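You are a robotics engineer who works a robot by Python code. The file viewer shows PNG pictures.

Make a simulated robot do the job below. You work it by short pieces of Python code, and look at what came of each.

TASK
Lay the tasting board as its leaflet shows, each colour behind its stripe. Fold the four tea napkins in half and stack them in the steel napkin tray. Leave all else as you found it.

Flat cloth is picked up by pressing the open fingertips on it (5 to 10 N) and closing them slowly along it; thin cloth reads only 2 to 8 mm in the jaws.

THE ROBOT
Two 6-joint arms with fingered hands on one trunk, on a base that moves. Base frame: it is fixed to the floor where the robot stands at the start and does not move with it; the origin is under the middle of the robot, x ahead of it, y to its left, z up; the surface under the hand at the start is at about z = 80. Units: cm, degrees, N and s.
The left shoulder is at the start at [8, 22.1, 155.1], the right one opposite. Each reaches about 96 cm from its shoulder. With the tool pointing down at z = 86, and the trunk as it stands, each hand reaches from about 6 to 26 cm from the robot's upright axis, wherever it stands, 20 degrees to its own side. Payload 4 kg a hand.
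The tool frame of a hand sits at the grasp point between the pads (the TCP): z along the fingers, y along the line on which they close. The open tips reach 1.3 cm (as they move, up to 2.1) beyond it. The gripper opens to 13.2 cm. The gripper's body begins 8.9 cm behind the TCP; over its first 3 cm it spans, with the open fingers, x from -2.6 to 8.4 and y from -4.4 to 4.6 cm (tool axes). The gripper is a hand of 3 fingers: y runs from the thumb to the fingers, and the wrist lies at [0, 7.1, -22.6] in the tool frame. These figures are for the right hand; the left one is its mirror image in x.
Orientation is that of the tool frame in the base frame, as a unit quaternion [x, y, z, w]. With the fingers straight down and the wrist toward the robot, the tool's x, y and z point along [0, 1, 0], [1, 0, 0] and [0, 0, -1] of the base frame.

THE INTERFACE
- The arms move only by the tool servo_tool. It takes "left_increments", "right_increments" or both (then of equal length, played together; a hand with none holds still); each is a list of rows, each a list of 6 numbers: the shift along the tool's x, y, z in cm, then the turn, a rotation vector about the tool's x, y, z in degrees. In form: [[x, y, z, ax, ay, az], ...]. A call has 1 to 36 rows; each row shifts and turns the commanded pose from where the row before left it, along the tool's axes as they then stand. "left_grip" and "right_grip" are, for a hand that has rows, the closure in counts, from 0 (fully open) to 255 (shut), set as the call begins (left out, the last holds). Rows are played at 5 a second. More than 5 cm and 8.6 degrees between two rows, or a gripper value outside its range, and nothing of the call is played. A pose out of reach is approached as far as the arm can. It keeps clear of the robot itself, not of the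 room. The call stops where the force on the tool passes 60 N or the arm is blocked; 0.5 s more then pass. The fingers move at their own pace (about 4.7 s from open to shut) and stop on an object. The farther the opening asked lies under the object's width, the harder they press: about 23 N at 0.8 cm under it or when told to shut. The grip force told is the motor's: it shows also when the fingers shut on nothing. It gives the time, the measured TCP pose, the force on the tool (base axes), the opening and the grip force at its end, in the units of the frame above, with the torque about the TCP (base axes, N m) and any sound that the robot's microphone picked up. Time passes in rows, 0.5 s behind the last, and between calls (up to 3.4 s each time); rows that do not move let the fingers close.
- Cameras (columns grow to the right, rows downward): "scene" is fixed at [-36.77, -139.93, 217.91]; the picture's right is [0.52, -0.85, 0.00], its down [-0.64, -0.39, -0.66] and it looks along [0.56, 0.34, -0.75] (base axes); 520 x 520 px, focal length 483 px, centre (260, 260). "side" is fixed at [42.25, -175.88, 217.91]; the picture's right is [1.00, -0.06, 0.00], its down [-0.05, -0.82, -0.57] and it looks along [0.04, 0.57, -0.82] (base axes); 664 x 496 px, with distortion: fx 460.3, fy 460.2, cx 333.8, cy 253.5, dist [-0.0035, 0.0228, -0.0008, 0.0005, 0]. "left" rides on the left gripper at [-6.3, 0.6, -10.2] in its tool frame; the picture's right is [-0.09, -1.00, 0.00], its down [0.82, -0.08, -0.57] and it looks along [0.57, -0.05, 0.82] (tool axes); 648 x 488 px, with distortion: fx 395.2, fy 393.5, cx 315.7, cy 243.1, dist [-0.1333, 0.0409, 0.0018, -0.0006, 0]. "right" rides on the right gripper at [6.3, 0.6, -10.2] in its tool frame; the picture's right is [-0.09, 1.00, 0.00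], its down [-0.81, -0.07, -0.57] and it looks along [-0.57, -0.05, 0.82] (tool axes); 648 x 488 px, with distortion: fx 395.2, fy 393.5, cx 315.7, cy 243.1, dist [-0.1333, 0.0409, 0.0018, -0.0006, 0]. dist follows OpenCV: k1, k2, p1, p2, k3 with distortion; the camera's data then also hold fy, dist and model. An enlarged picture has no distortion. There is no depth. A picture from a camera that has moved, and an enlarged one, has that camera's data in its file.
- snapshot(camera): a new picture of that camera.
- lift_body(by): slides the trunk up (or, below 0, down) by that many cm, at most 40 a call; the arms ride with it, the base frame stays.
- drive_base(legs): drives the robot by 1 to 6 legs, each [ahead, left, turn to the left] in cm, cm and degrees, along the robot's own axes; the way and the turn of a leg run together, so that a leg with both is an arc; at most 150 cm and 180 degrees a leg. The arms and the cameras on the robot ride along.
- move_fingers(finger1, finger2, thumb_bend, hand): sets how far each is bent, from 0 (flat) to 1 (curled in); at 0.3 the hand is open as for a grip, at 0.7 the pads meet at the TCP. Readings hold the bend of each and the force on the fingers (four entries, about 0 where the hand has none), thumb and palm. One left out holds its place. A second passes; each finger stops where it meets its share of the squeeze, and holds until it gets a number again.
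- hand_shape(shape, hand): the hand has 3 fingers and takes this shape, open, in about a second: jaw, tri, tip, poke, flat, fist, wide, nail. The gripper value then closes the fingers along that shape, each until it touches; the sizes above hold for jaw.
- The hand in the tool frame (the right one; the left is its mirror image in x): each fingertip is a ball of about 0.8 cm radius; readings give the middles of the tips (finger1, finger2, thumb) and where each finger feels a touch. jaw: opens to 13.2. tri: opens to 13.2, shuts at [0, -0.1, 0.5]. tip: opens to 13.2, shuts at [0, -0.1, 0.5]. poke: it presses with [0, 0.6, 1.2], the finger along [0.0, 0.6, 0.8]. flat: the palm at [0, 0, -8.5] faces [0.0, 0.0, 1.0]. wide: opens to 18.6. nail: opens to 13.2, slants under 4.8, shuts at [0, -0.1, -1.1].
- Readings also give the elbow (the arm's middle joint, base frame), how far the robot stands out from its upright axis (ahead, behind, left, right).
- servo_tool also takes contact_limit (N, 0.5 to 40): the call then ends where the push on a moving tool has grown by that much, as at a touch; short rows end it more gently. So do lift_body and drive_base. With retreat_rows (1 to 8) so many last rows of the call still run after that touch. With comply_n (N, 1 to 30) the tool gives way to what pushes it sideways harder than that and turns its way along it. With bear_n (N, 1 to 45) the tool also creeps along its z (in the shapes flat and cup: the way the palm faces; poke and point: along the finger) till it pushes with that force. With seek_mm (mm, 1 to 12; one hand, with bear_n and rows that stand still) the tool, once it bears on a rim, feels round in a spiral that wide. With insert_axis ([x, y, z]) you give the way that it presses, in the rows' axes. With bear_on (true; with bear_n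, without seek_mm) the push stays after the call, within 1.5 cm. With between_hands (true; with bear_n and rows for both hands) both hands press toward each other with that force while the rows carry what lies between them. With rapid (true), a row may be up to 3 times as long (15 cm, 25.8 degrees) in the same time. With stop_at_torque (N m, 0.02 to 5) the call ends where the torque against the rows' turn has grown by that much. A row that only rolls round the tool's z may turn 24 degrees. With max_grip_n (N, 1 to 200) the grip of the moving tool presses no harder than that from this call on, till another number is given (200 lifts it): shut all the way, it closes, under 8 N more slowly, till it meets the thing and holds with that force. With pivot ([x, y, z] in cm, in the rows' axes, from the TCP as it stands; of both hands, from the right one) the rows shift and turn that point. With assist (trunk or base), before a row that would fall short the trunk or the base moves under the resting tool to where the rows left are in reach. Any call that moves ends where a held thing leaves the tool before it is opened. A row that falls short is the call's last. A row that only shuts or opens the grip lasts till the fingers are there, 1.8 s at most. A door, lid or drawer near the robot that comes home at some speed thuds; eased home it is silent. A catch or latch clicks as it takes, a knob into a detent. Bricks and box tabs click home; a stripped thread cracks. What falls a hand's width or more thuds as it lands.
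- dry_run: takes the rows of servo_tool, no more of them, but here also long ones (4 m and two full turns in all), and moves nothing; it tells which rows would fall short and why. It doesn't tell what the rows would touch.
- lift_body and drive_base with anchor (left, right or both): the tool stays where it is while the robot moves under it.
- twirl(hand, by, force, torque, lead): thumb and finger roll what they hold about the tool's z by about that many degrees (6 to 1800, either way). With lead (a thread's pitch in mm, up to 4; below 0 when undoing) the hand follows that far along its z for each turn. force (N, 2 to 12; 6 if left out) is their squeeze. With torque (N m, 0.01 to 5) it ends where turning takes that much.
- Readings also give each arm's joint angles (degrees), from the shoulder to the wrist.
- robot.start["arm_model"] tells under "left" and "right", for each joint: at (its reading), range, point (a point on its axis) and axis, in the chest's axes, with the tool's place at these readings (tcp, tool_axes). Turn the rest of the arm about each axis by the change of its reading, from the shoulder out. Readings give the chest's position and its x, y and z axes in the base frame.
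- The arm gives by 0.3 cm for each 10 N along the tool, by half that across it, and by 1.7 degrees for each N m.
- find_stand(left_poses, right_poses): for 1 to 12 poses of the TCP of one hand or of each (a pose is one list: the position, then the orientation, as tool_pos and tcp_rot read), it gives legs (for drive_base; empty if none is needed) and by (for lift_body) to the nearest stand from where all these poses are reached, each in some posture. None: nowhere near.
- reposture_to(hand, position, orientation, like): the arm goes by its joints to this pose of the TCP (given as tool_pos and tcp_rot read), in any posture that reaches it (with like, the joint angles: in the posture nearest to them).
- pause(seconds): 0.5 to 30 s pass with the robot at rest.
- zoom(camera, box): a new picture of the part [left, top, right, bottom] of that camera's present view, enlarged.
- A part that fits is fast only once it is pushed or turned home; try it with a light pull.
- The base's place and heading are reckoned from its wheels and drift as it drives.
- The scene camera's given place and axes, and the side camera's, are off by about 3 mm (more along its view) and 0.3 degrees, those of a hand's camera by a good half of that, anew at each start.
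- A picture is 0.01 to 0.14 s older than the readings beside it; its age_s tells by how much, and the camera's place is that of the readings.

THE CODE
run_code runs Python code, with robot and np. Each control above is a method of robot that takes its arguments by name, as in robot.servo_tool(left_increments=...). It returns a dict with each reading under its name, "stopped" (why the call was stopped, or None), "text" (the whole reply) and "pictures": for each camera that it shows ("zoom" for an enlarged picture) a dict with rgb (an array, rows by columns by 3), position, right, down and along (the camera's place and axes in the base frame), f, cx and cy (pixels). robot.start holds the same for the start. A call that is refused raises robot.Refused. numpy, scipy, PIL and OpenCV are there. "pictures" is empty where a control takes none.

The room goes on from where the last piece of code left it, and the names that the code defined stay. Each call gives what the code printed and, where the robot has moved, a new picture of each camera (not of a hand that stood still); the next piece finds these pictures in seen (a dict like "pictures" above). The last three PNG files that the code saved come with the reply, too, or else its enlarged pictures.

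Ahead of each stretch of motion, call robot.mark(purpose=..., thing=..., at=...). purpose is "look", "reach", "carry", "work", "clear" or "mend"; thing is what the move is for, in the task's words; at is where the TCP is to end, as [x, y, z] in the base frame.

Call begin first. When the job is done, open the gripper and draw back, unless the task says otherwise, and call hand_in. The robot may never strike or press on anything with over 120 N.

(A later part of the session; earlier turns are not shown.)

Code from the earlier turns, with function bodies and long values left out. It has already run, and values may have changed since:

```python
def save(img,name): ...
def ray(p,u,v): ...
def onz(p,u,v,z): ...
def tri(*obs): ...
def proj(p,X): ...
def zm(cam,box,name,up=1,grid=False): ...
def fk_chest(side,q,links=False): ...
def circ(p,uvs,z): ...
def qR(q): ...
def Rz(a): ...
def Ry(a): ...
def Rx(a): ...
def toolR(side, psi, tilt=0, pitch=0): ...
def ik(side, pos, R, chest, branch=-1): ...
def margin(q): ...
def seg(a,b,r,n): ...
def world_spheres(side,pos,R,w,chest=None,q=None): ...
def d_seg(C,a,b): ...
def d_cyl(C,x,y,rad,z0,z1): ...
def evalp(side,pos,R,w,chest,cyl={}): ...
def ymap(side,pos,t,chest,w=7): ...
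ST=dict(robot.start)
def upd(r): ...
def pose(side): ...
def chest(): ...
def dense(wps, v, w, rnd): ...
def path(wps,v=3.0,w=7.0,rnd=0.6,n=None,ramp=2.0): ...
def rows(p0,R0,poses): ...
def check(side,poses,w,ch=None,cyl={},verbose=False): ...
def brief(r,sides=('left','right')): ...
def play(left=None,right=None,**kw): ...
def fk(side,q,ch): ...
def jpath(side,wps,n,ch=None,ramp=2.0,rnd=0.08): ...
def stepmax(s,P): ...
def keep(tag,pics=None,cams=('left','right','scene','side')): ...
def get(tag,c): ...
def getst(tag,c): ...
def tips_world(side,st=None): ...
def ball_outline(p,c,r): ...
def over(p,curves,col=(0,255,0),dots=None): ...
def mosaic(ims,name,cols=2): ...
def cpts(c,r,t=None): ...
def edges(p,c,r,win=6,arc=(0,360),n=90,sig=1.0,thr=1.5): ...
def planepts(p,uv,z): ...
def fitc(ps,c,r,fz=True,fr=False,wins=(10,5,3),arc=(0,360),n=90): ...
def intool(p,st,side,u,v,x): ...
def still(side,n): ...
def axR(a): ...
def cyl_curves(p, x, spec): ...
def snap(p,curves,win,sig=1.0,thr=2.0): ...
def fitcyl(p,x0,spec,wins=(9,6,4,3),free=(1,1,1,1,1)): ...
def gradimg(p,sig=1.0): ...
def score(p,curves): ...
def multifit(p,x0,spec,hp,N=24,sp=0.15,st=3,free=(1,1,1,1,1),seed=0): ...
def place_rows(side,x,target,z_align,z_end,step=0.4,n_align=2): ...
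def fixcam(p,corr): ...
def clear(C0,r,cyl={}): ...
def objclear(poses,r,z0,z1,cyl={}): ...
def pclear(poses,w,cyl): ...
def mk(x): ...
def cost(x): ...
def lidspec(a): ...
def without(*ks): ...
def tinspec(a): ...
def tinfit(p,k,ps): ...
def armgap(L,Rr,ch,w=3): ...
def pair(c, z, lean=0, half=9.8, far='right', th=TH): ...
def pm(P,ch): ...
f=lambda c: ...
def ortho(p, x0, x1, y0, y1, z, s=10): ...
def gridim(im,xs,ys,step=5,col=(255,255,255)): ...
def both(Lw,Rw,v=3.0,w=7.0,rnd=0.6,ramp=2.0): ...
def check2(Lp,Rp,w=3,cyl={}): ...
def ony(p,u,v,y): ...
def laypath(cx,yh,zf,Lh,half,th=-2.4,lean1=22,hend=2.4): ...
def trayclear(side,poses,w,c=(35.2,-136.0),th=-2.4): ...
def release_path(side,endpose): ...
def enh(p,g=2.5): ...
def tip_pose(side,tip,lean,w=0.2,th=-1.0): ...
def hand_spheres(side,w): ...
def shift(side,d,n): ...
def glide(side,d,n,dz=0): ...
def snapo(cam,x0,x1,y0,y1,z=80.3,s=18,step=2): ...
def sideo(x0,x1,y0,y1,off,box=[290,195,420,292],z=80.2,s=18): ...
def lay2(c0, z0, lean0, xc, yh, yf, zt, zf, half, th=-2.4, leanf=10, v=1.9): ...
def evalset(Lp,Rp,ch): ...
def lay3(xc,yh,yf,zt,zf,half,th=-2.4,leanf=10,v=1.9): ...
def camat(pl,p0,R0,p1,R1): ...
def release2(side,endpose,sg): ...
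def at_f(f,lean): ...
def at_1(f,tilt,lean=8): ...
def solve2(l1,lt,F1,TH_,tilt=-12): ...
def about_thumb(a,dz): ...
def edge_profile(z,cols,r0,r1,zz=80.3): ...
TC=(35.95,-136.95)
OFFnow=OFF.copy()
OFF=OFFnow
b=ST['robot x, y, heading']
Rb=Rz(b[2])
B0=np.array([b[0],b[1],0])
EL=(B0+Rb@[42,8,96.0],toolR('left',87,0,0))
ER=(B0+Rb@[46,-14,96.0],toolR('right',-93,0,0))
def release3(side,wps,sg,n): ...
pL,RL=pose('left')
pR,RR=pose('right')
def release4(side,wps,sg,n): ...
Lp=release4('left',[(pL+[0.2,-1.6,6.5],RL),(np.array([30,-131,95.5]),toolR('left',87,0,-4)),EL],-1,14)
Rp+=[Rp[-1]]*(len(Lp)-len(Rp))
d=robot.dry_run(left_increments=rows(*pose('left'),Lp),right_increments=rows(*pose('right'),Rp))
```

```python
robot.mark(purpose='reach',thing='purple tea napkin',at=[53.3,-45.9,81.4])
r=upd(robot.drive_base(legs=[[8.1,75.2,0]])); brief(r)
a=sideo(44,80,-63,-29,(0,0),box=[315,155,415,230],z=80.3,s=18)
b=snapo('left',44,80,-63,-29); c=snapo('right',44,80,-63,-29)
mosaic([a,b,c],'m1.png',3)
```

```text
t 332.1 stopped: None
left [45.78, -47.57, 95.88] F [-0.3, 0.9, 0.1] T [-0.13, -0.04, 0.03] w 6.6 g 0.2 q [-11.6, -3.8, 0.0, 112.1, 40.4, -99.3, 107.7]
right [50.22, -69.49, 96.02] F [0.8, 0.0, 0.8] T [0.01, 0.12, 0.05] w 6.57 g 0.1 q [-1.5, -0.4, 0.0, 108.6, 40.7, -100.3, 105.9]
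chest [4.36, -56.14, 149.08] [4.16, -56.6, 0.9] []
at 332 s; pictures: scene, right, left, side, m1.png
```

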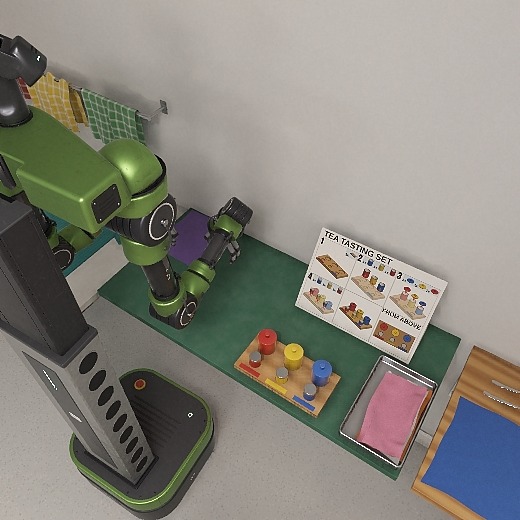

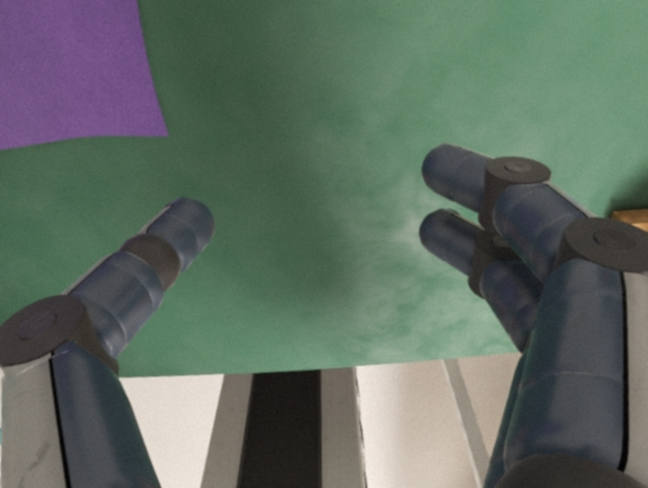

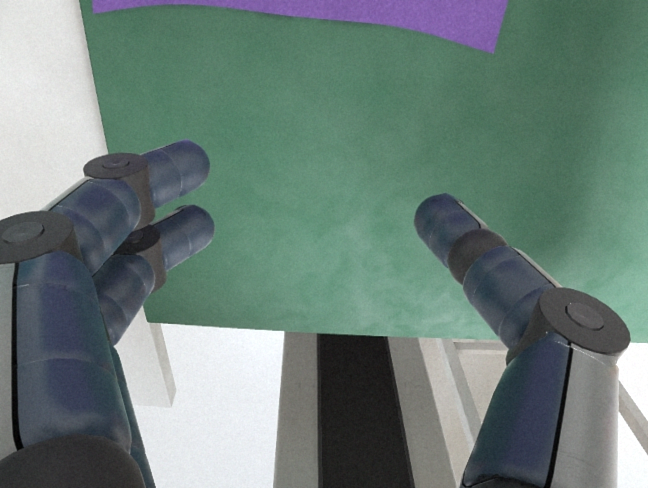

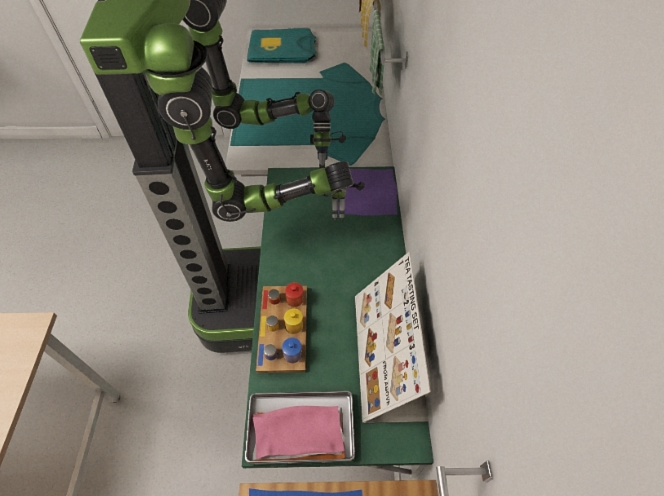

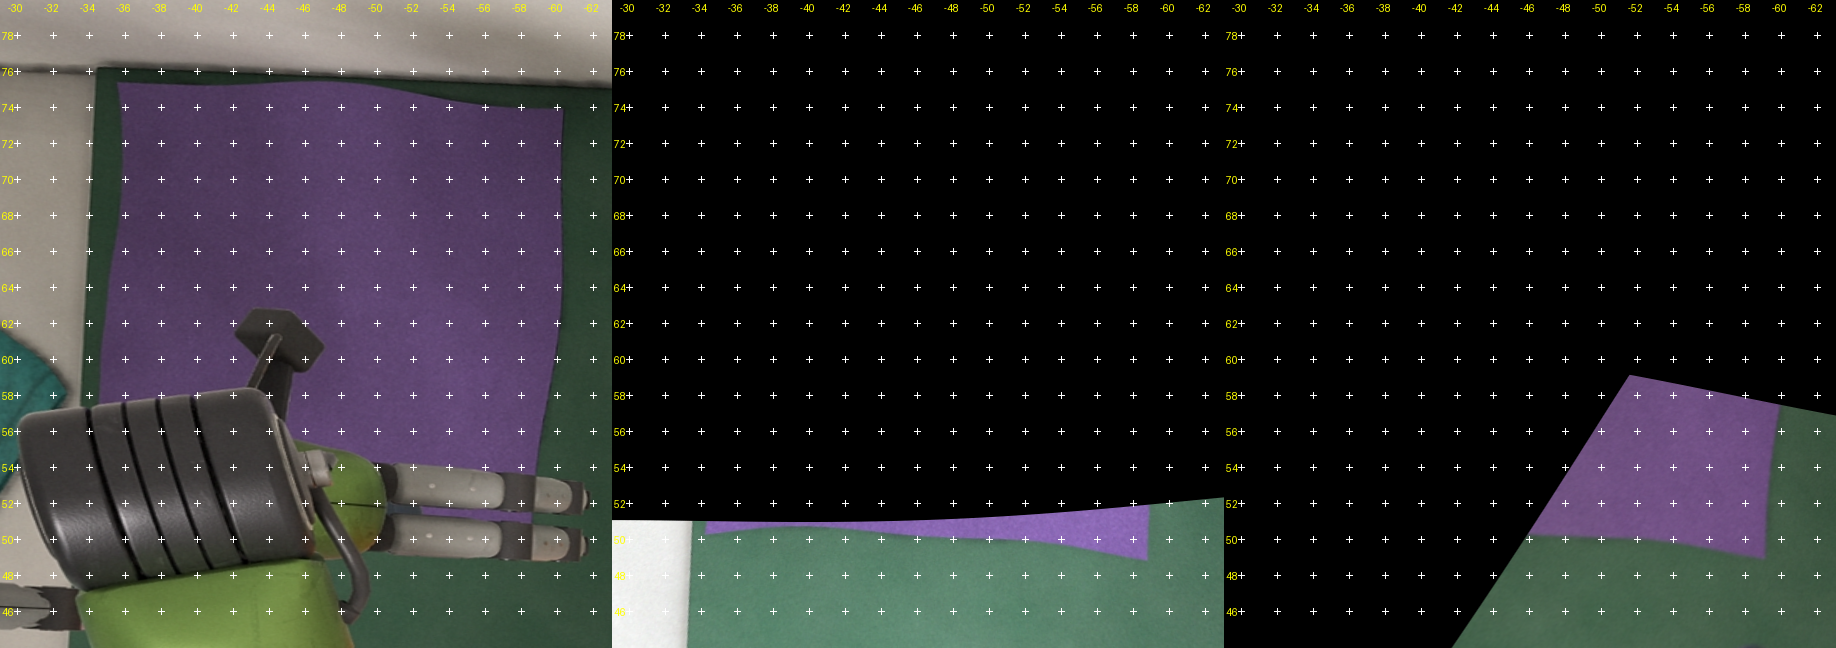

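```python
OFF=np.array([0.25,3.05,-0.3])+[-0.2,-0.75,0]
GL=(np.array([53.45,-46.85,81.85]),toolR('left',86.3,0,-0.1))
Lp=path([pose('left'),(GL[0]+[-0.3,0,3.5],GL[1]),GL],v=2.0,rnd=0.6,ramp=2.5)
check('left',Lp,6.5); print(min(armgap(a,pose('right'),chest(),6.5) for a in Lp))
r=play(Lp,None)
r=play(still('left',4),None,bear_n=6)
print(tips_world('left'))
snapo('left',40,66,-63,-29).save('m1.png')
```

```text
left 11 rows; joint margin 16.5 at 0; clearance 13.5 (wall) at 10; max dq 5
9.42571746763204
t 334.6 stopped: None
left [53.45, -47.08, 81.94] F [-0.1, 0.7, 0.6] T [-0.08, -0.01, 0.03] w 6.6 g 0.1 q [-8.8, 7.9, 0.0, 75.3, 40.2, -81.9, 88.9]
chest [4.35, -56.51, 149.08] [3.99, -56.39, 1.0] []
t 335.6 stopped: None
left [53.43, -47.08, 81.5] F [-0.3, 0.0, 2.2] T [0.01, 0.06, 0.05] w 6.6 g 0.1 q [-8.8, 8.1, 0.0, 74.3, 40.2, -81.3, 88.4]
chest [4.32, -56.52, 149.08] [3.99, -56.38, 1.0] []
[[ 54.9  -43.07  81.05]
 [ 52.44 -42.99  80.93]
 [ 53.08 -51.31  81.08]]
at 336 s; pictures: scene, left, side, m1.png
```

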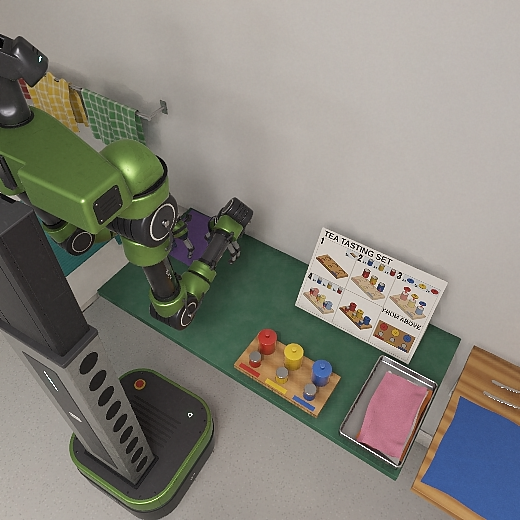

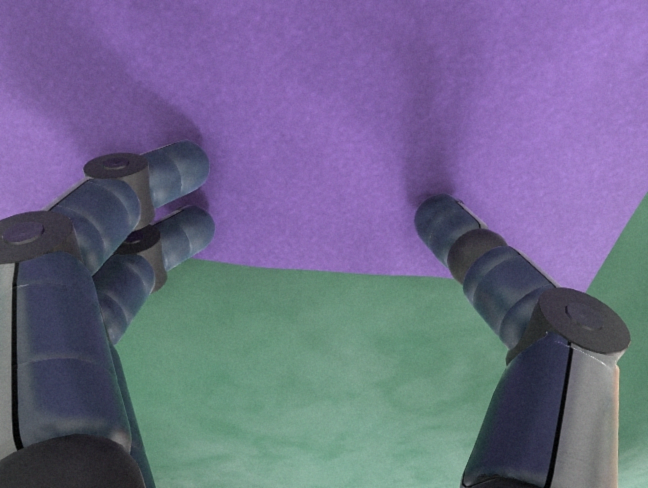

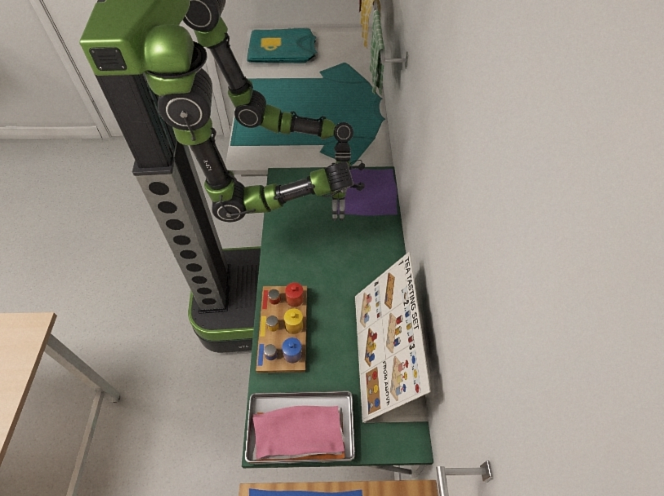

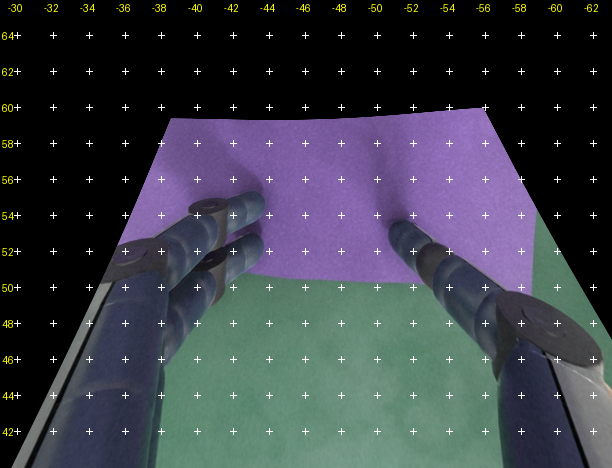

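```python
p0,R0=pose('left'); d=np.array([-0.998,0.03,0])*12
R1=toolR('left',86.3,0,-0.35)
Lp=[(p0,R1)]*3+path([(p0,R1),(p0+d,R1)],v=1.2,ramp=3)
robot.mark(purpose='work',thing='purple tea napkin (draw it off the wall)',at=[float(x) for x in np.round(p0+d,1)])
r=play(Lp,None,bear_n=7)
print(tips_world('left'))
a=snapo('left',34,70,-63,-29); b=sideo(34,70,-63,-29,(-0.2,-0.75),box=[290,155,400,237],z=80.3,s=18); c=snapo('right',34,70,-63,-29)
mosaic([a,b,c],'m1.png',3)
```

```text
t 339.4 stopped: None
left [41.78, -46.71, 81.44] F [5.5, 0.9, 7.8] T [0.07, 0.02, -0.11] w 6.57 g 0.0 q [-11.5, -10.2, 0.0, 94.1, 39.6, -80.8, 90.7]
chest [4.31, -56.53, 149.08] [3.99, -56.38, 1.0] []
[[ 43.3  -42.71  81.03]
 [ 40.89 -42.54  80.98]
 [ 41.39 -50.94  81.  ]]
at 339 s; pictures: scene, left, side, m1.png
```

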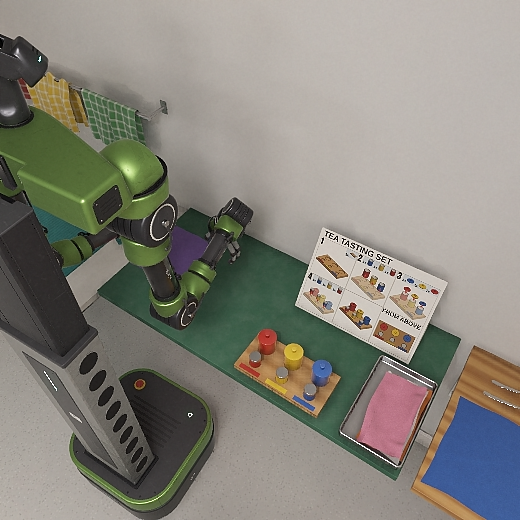

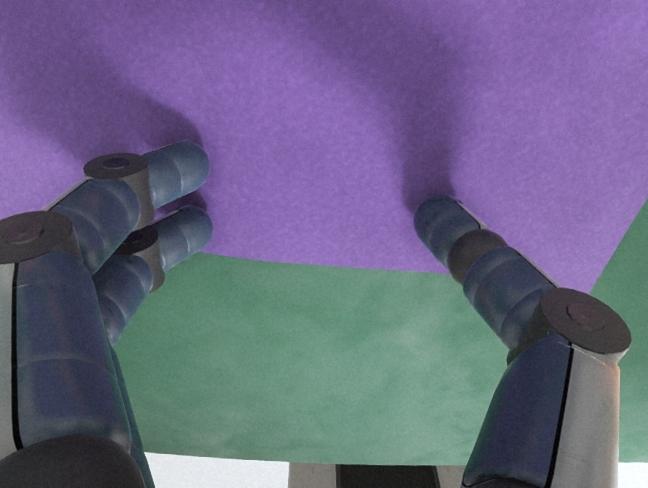

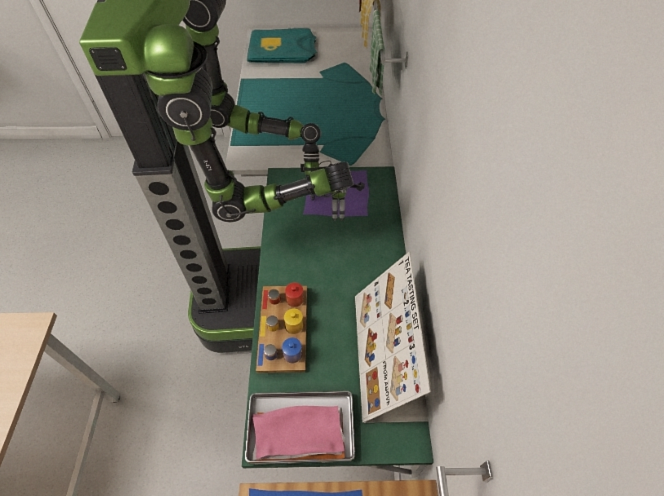

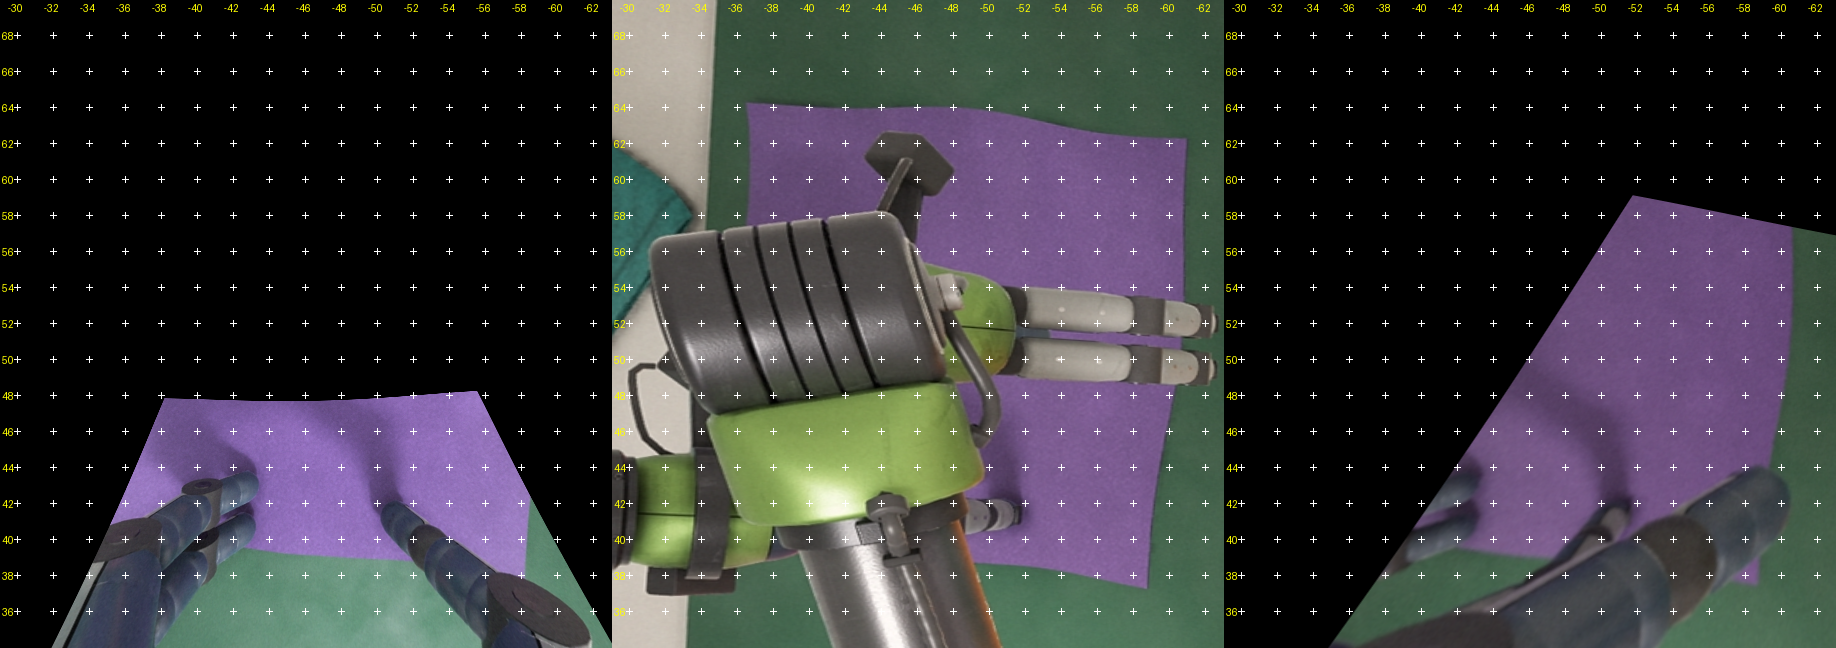

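```python
GR=(np.array([60.95,-48.6,82.8]),toolR('right',-95.5,0,-0.8))
Rp=path([pose('right'),(np.array([58.5,-54,90.]),GR[1]),(GR[0]+[0,0,2.2],GR[1]),GR],v=2.4,rnd=0.7,ramp=2.5)
check('right',Rp,6.5); print(min(armgap(pose('left'),a,chest(),6.5) for a in Rp))
robot.mark(purpose='reach',thing='purple tea napkin',at=[60.95,-48.6,81.4])
r=play(None,Rp)
print(tips_world('right'))
a=snapo('left',34,70,-65,-31); c=snapo('right',34,70,-65,-31)
mosaic([a,c],'m1.png',2)
```

```text
right 15 rows; joint margin 15.4 at 0; clearance 5.9 (wall) at 14; max dq 7
5.764638416751682
t 342.9 stopped: None
right [60.96, -48.56, 82.8] F [0.5, 0.0, 0.4] T [-0.01, 0.08, 0.04] w 6.57 g 0.0 q [-24.8, 27.7, 0.0, 48.0, 39.0, -59.5, 105.6]
chest [4.35, -56.45, 149.08] [3.99, -56.38, 1.0] []
[[ 61.81 -52.73  82.29]
 [ 59.37 -52.61  82.31]
 [ 61.33 -44.38  82.35]]
at 343 s; pictures: scene, right, side, m1.png
```

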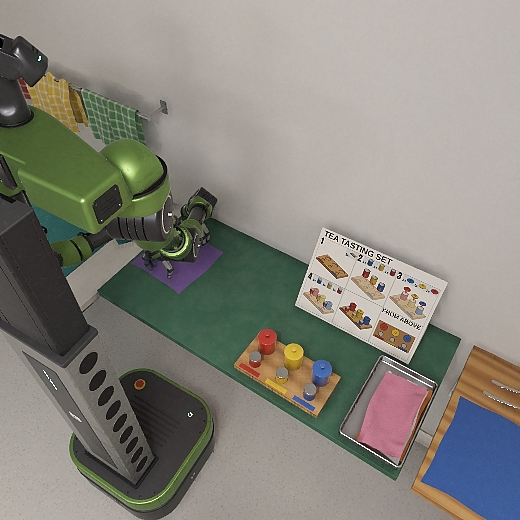

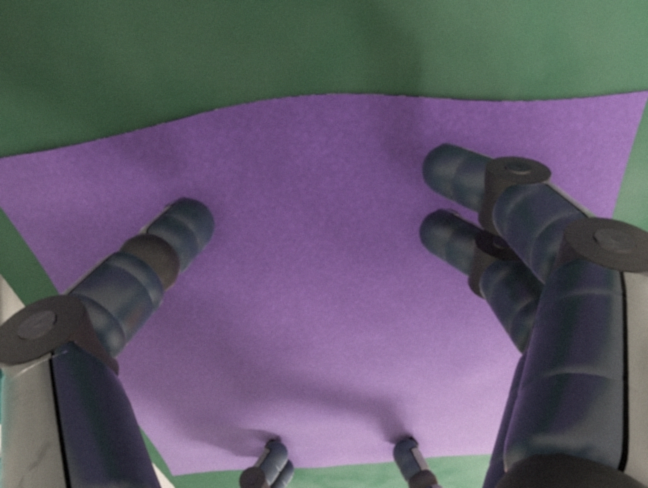

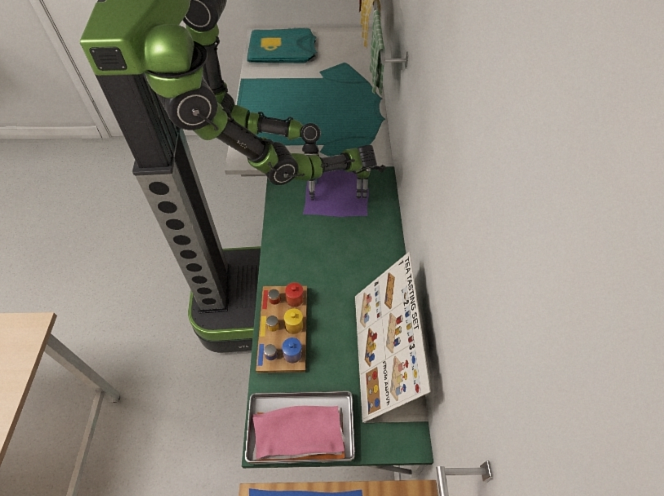

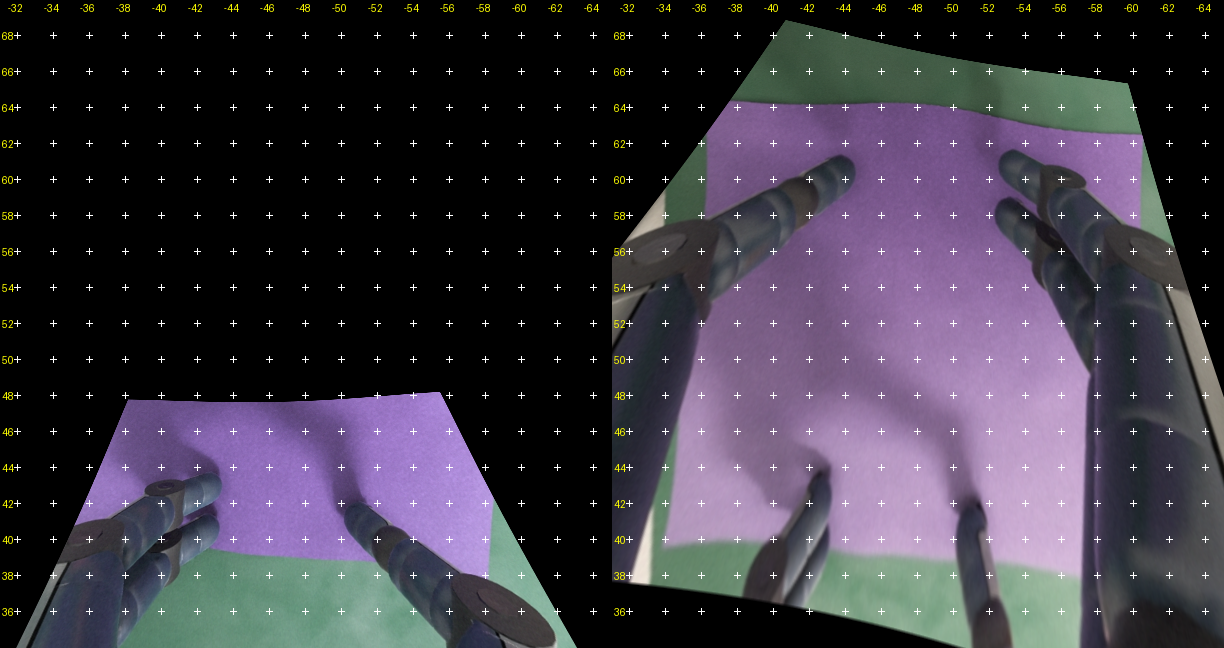

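```python
pR,RR=pose('right'); pL,RL=pose('left')
r=play([(pL+[0.08,0,0],RL),(pL+[0.18,0,0],RL),(pL+[0.25,0,0],RL)],[(pR+[0.1,0.05,-0.4],RR),(pR+[0.2,0.1,-0.85],RR),(pR+[0.2,0.1,-1.05],RR)])
r=play(still('left',5),still('right',5),bear_n=7)
print(tips_world('left'),tips_world('right'))
```

```text
t 344.0 stopped: None
left [41.72, -46.66, 81.45] F [0.0, 0.2, 10.1] T [0.0, 0.02, -0.07] w 6.57 g 0.0 q [-11.3, -10.0, 0.0, 94.0, 39.9, -81.1, 90.8]
right [61.15, -48.49, 81.77] F [0.6, -0.1, 0.1] T [0.01, 0.1, 0.04] w 6.57 g 0.1 q [-24.8, 29.5, 0.0, 43.2, 40.3, -57.1, 103.3]
chest [4.27, -56.45, 149.08] [3.98, -56.38, 1.0] []
t 345.5 stopped: None
left [41.72, -46.67, 81.42] F [1.2, 0.5, 7.3] T [0.07, 0.02, -0.02] w 6.51 g 0.0 q [-11.5, -9.9, 0.0, 93.9, 39.5, -81.0, 91.0]
right [61.18, -48.44, 81.48] F [-3.0, -1.3, 7.6] T [0.13, 0.03, 0.03] w 6.54 g 0.0 q [-24.7, 30.2, 0.0, 41.3, 41.0, -56.3, 102.1]
chest [4.14, -56.49, 149.09] [3.99, -56.39, 1.0] []
[[ 43.23 -42.67  81.01]
 [ 40.82 -42.53  80.95]
 [ 41.33 -50.9   80.97]] [[ 62.02 -52.6   80.87]
 [ 59.6  -52.49  80.98]
 [ 61.55 -44.35  81.06]]
at 346 s; pictures: scene, right, side
```

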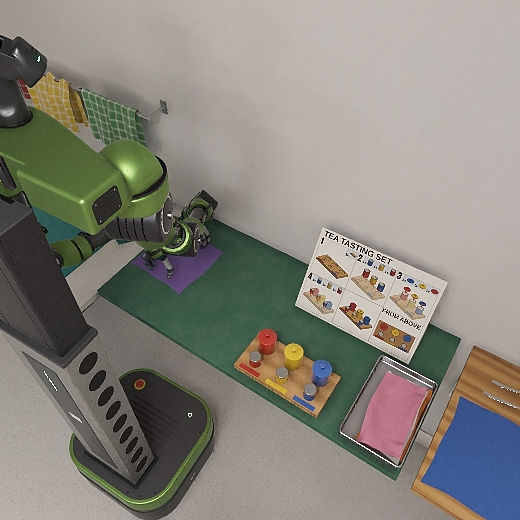

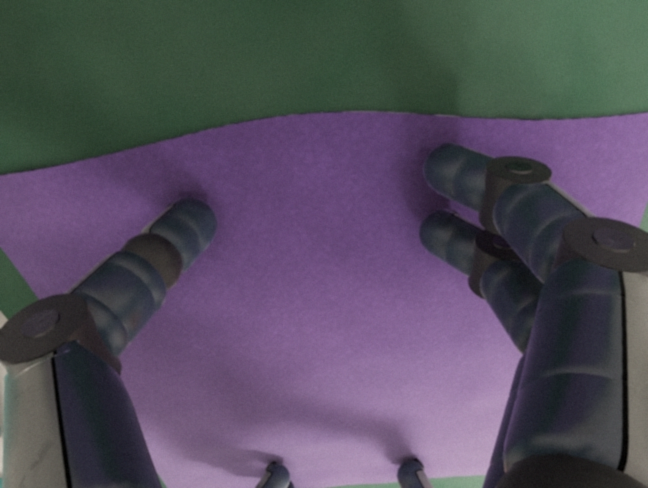

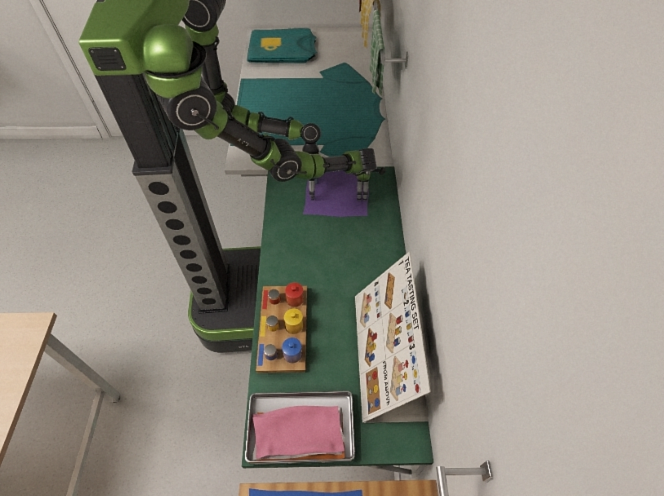

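```python
pR,RR=pose('right'); pL,RL=pose('left')
r=play([(pL,RL@Rx(-0.1))]*2,[(pR,RR@Rx(0.4))]*2,bear_n=7.5)
r=play(still('left',3),still('right',3),left_grip=178,right_grip=178,bear_n=8)
print(tips_world('left'),tips_world('right'))
a=snapo('left',34,70,-65,-31); c=snapo('right',34,70,-65,-31)
mosaic([a,c],'m1.png',2)
```

```text
t 346.5 stopped: None
left [41.72, -46.66, 81.45] F [0.2, 1.0, 8.4] T [-0.08, -0.04, -0.01] w 6.57 g 0.0 q [-11.2, -10.0, 0.0, 93.9, 39.9, -81.1, 90.7]
right [61.19, -48.46, 81.46] F [-2.4, -1.5, 6.6] T [-0.01, -0.01, 0.08] w 6.57 g 0.1 q [-24.7, 30.0, 0.0, 41.6, 40.9, -56.2, 102.4]
chest [4.17, -56.47, 149.08] [3.99, -56.38, 1.0] []
t 348.3 stopped: None
left [41.74, -46.63, 81.21] F [-1.7, 1.9, 12.8] T [-0.06, -0.02, 0.03] w 1.74 g 0.7 q [-11.1, -9.8, 0.0, 93.3, 40.0, -80.7, 90.4]
right [61.22, -48.43, 81.2] F [-0.5, -0.3, 6.8] T [0.04, 0.17, 0.03] w 2.14 g 1.7 q [-24.7, 30.3, 0.0, 40.4, 41.4, -55.4, 101.6]
chest [4.12, -56.43, 149.11] [3.99, -56.38, 1.0] []
[[ 43.03 -45.52  80.94]
 [ 40.61 -45.41  80.83]
 [ 41.63 -47.57  81.1 ]] [[ 62.3  -50.07  80.93]
 [ 59.9  -49.34  80.84]
 [ 61.34 -47.17  81.04]]
at 348 s; pictures: scene, right, left, side, m1.png
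```

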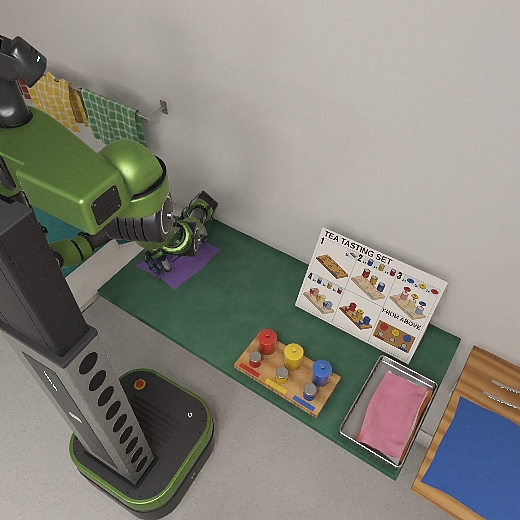

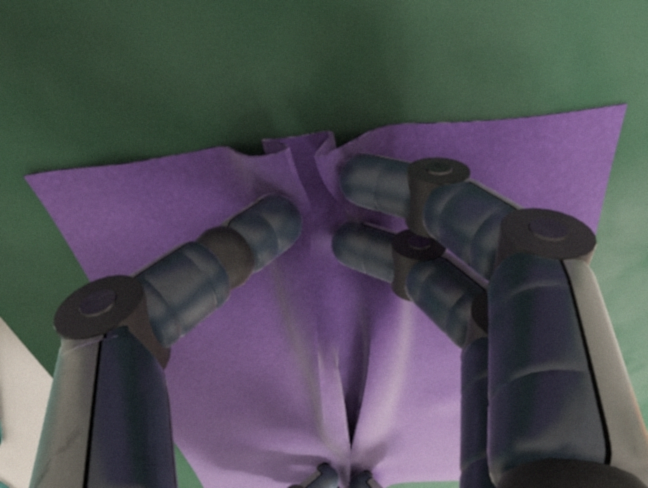

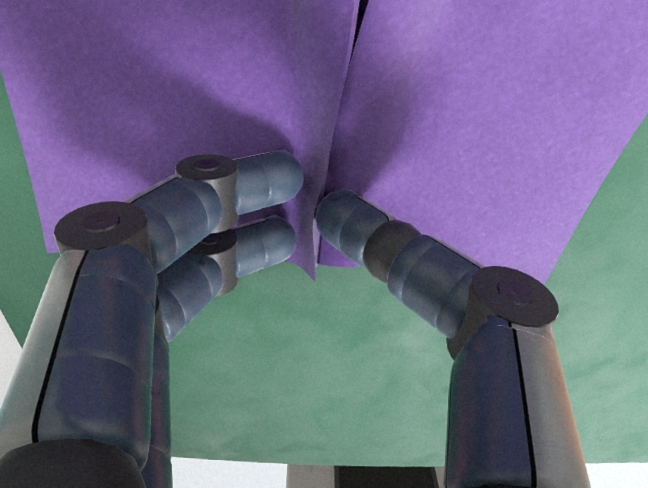

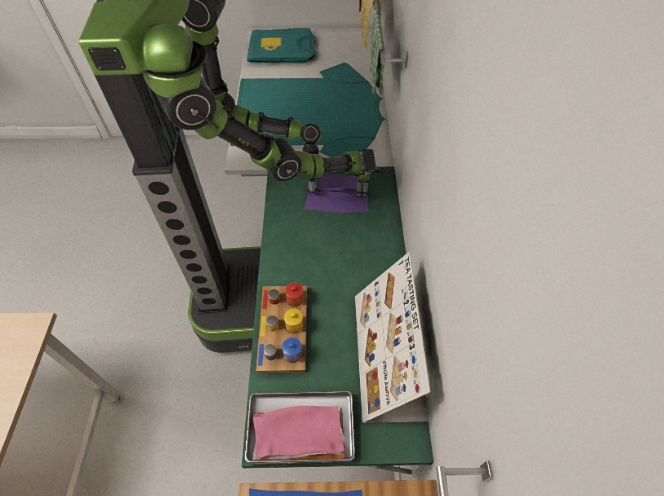

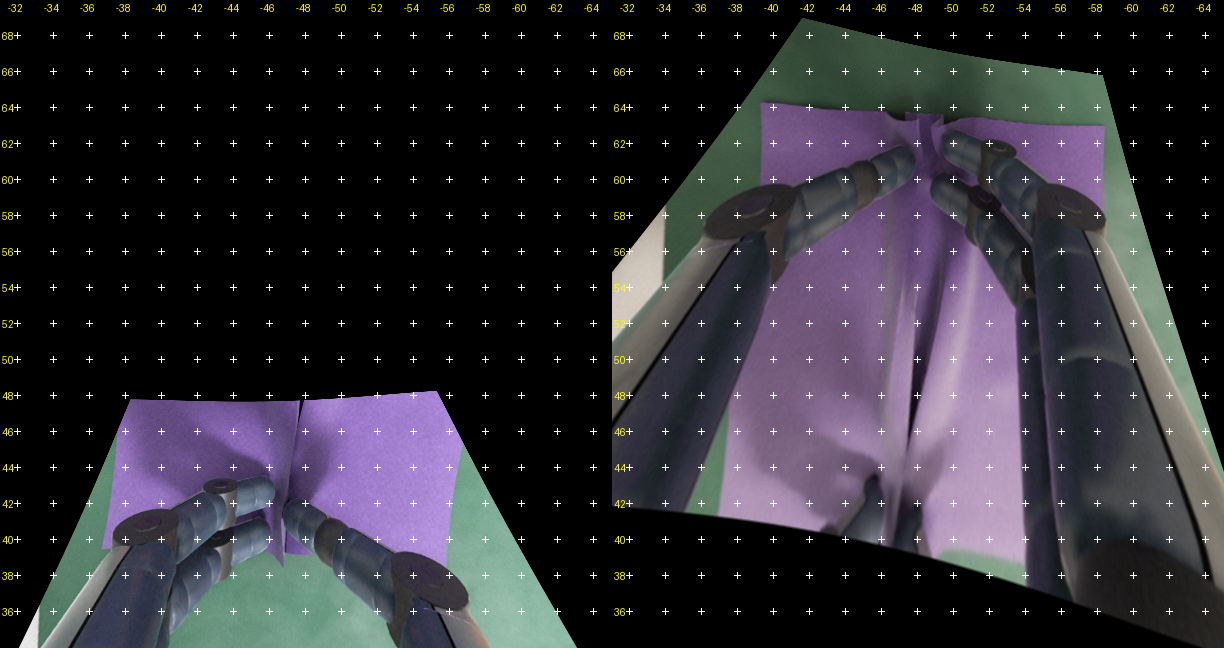

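```python
z4=zm('left',[220,130,420,300],'z4'); z3=zm('right',[210,100,430,300],'z3'); z2=zm('scene',[135,225,215,295],'z2')
```

```text
at 348 s; pictures: z4.png, z3.png, z2.png
```

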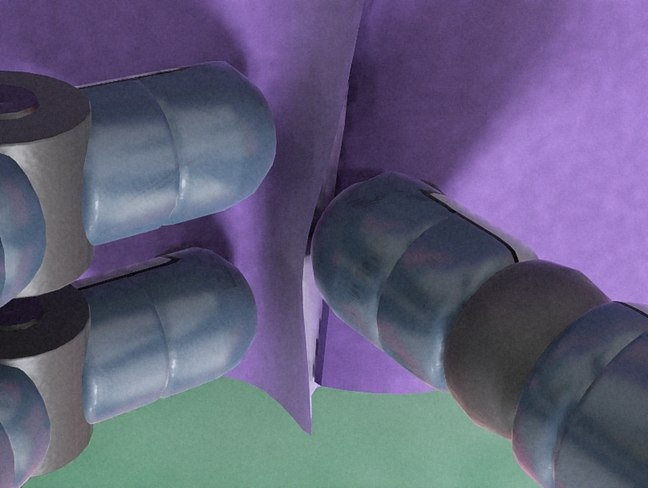

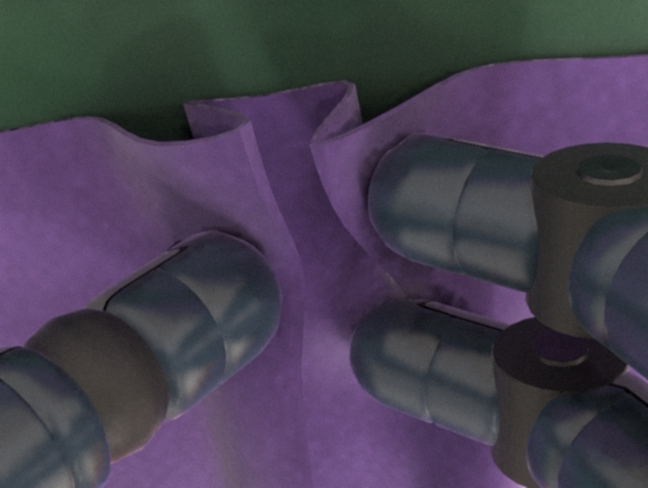

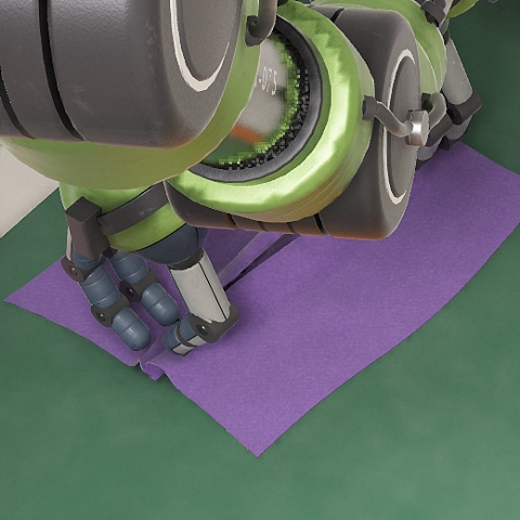

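```python
robot.mark(purpose='mend',thing='purple tea napkin (flat pleat under the right tips)',at=[61.2,-48.4,81.4])
r=play(still('left',6),still('right',6),left_grip=255,right_grip=140,bear_n=6)
print(tips_world('left'),tips_world('right'))
a=snapo('left',34,70,-65,-31); c=snapo('right',34,70,-65,-31)
mosaic([a,c],'m1.png',2); z4=zm('left',[220,130,420,300],'z4')
```

```text
t 351.1 stopped: None
left [41.74, -46.62, 81.14] F [0.5, 3.6, 6.3] T [-0.06, -0.08, 0.03] w 0.99 g 23.0 q [-11.2, -10.0, 0.0, 93.4, 39.9, -80.6, 90.5]
right [61.29, -48.56, 81.42] F [1.1, -2.7, 6.5] T [-0.27, 0.0, 0.02] w 3.91 g 1.2 q [-24.7, 29.8, 0.0, 41.9, 40.5, -56.1, 102.7]
chest [4.24, -56.44, 149.08] [3.99, -56.39, 1.0] []
[[ 42.93 -46.02  80.89]
 [ 40.58 -45.85  80.94]
 [ 41.73 -47.06  81.27]] [[ 62.22 -51.74  80.91]
 [ 59.9  -50.74  80.92]
 [ 61.53 -45.9   81.1 ]]
at 351 s; pictures: scene, right, left, side, m1.png, z4.png
```

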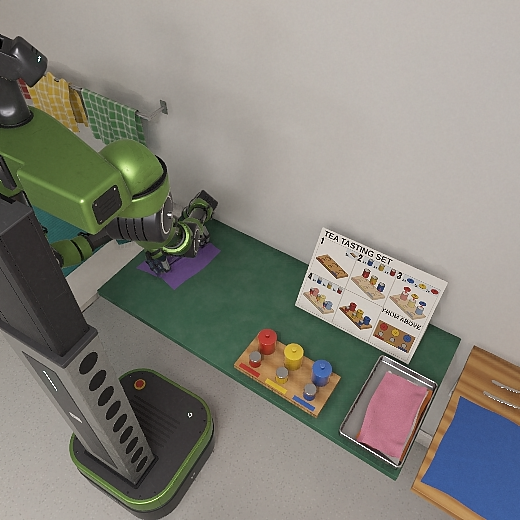

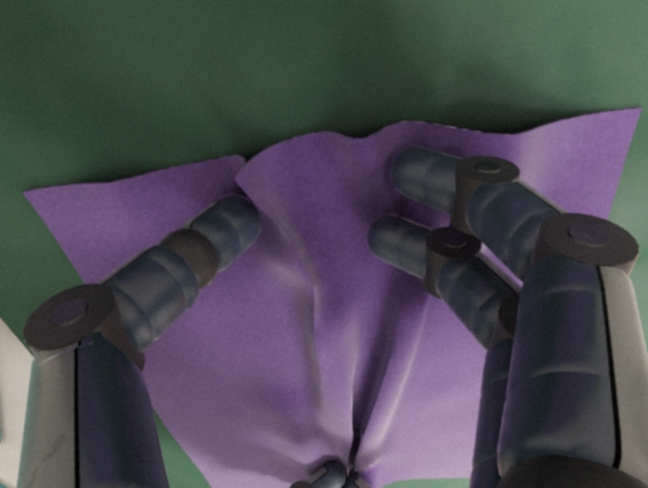

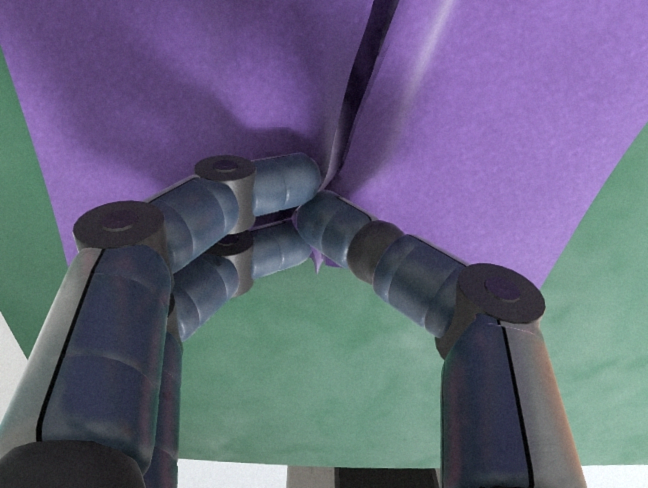

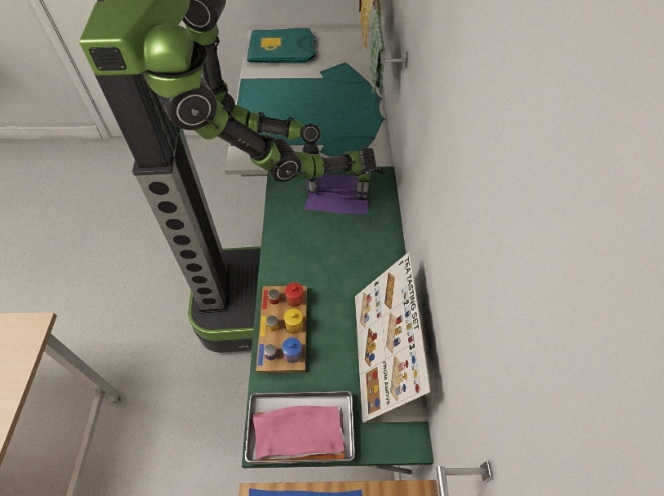

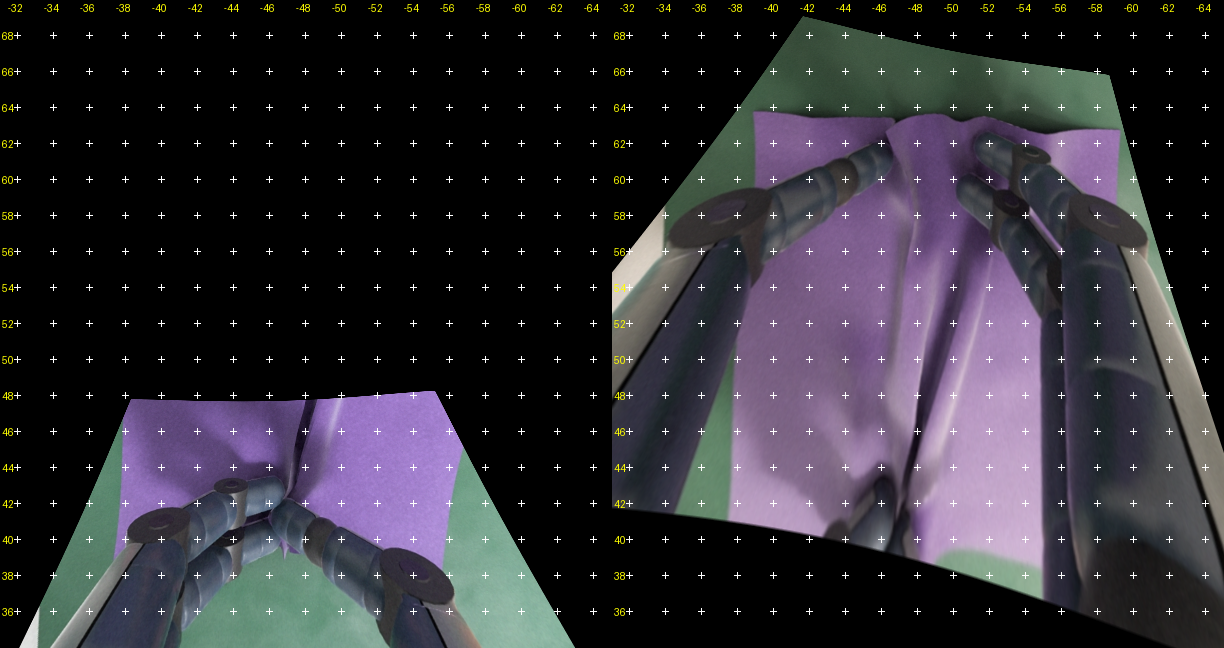

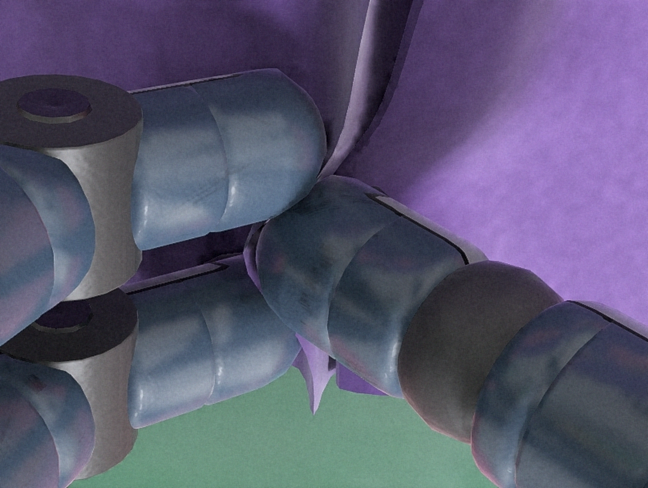

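```python
pL,RL=pose('left'); pR,RR=pose('right')
Rp=[(pR+[0,0,z],RR) for z in (0.7,1.6,2.4,2.9,3.0,3.0,3.0)]
Lp=[(pL+d,RL) for d in ([0,0,0.1],[0,0,0.4],[-0.05,0,1.0],[-0.15,0,1.7],[-0.25,0,2.3],[-0.35,0,2.7],[-0.4,0,2.8])]
r=play(Lp,Rp,right_grip=160)
print(tips_world('left'),tips_world('right'))
a=snapo('left',34,70,-65,-31); c=snapo('right',34,70,-65,-31)
mosaic([a,c],'m1.png',2); z2=zm('scene',[135,225,215,295],'z2')
```

```text
t 353.9 stopped: None
left [41.3, -46.6, 83.72] F [-0.2, 0.9, -0.1] T [-0.14, -0.04, 0.01] w 0.4 g 23.2 q [-11.3, -11.4, 0.0, 99.1, 39.6, -84.0, 93.3]
right [61.15, -48.56, 84.16] F [0.3, 0.1, 0.3] T [-0.01, 0.05, 0.01] w 4.93 g 0.2 q [-24.7, 26.8, 0.0, 51.9, 38.2, -61.6, 107.6]
chest [4.35, -56.42, 149.08] [3.99, -56.38, 1.0] []
[[ 42.52 -46.1   83.47]
 [ 40.12 -45.92  83.49]
 [ 41.26 -46.88  83.75]] [[ 62.07 -51.79  83.71]
 [ 59.61 -51.75  83.66]
 [ 61.43 -45.26  83.76]]
at 354 s; pictures: scene, right, left, side, m1.png, z2.png
```

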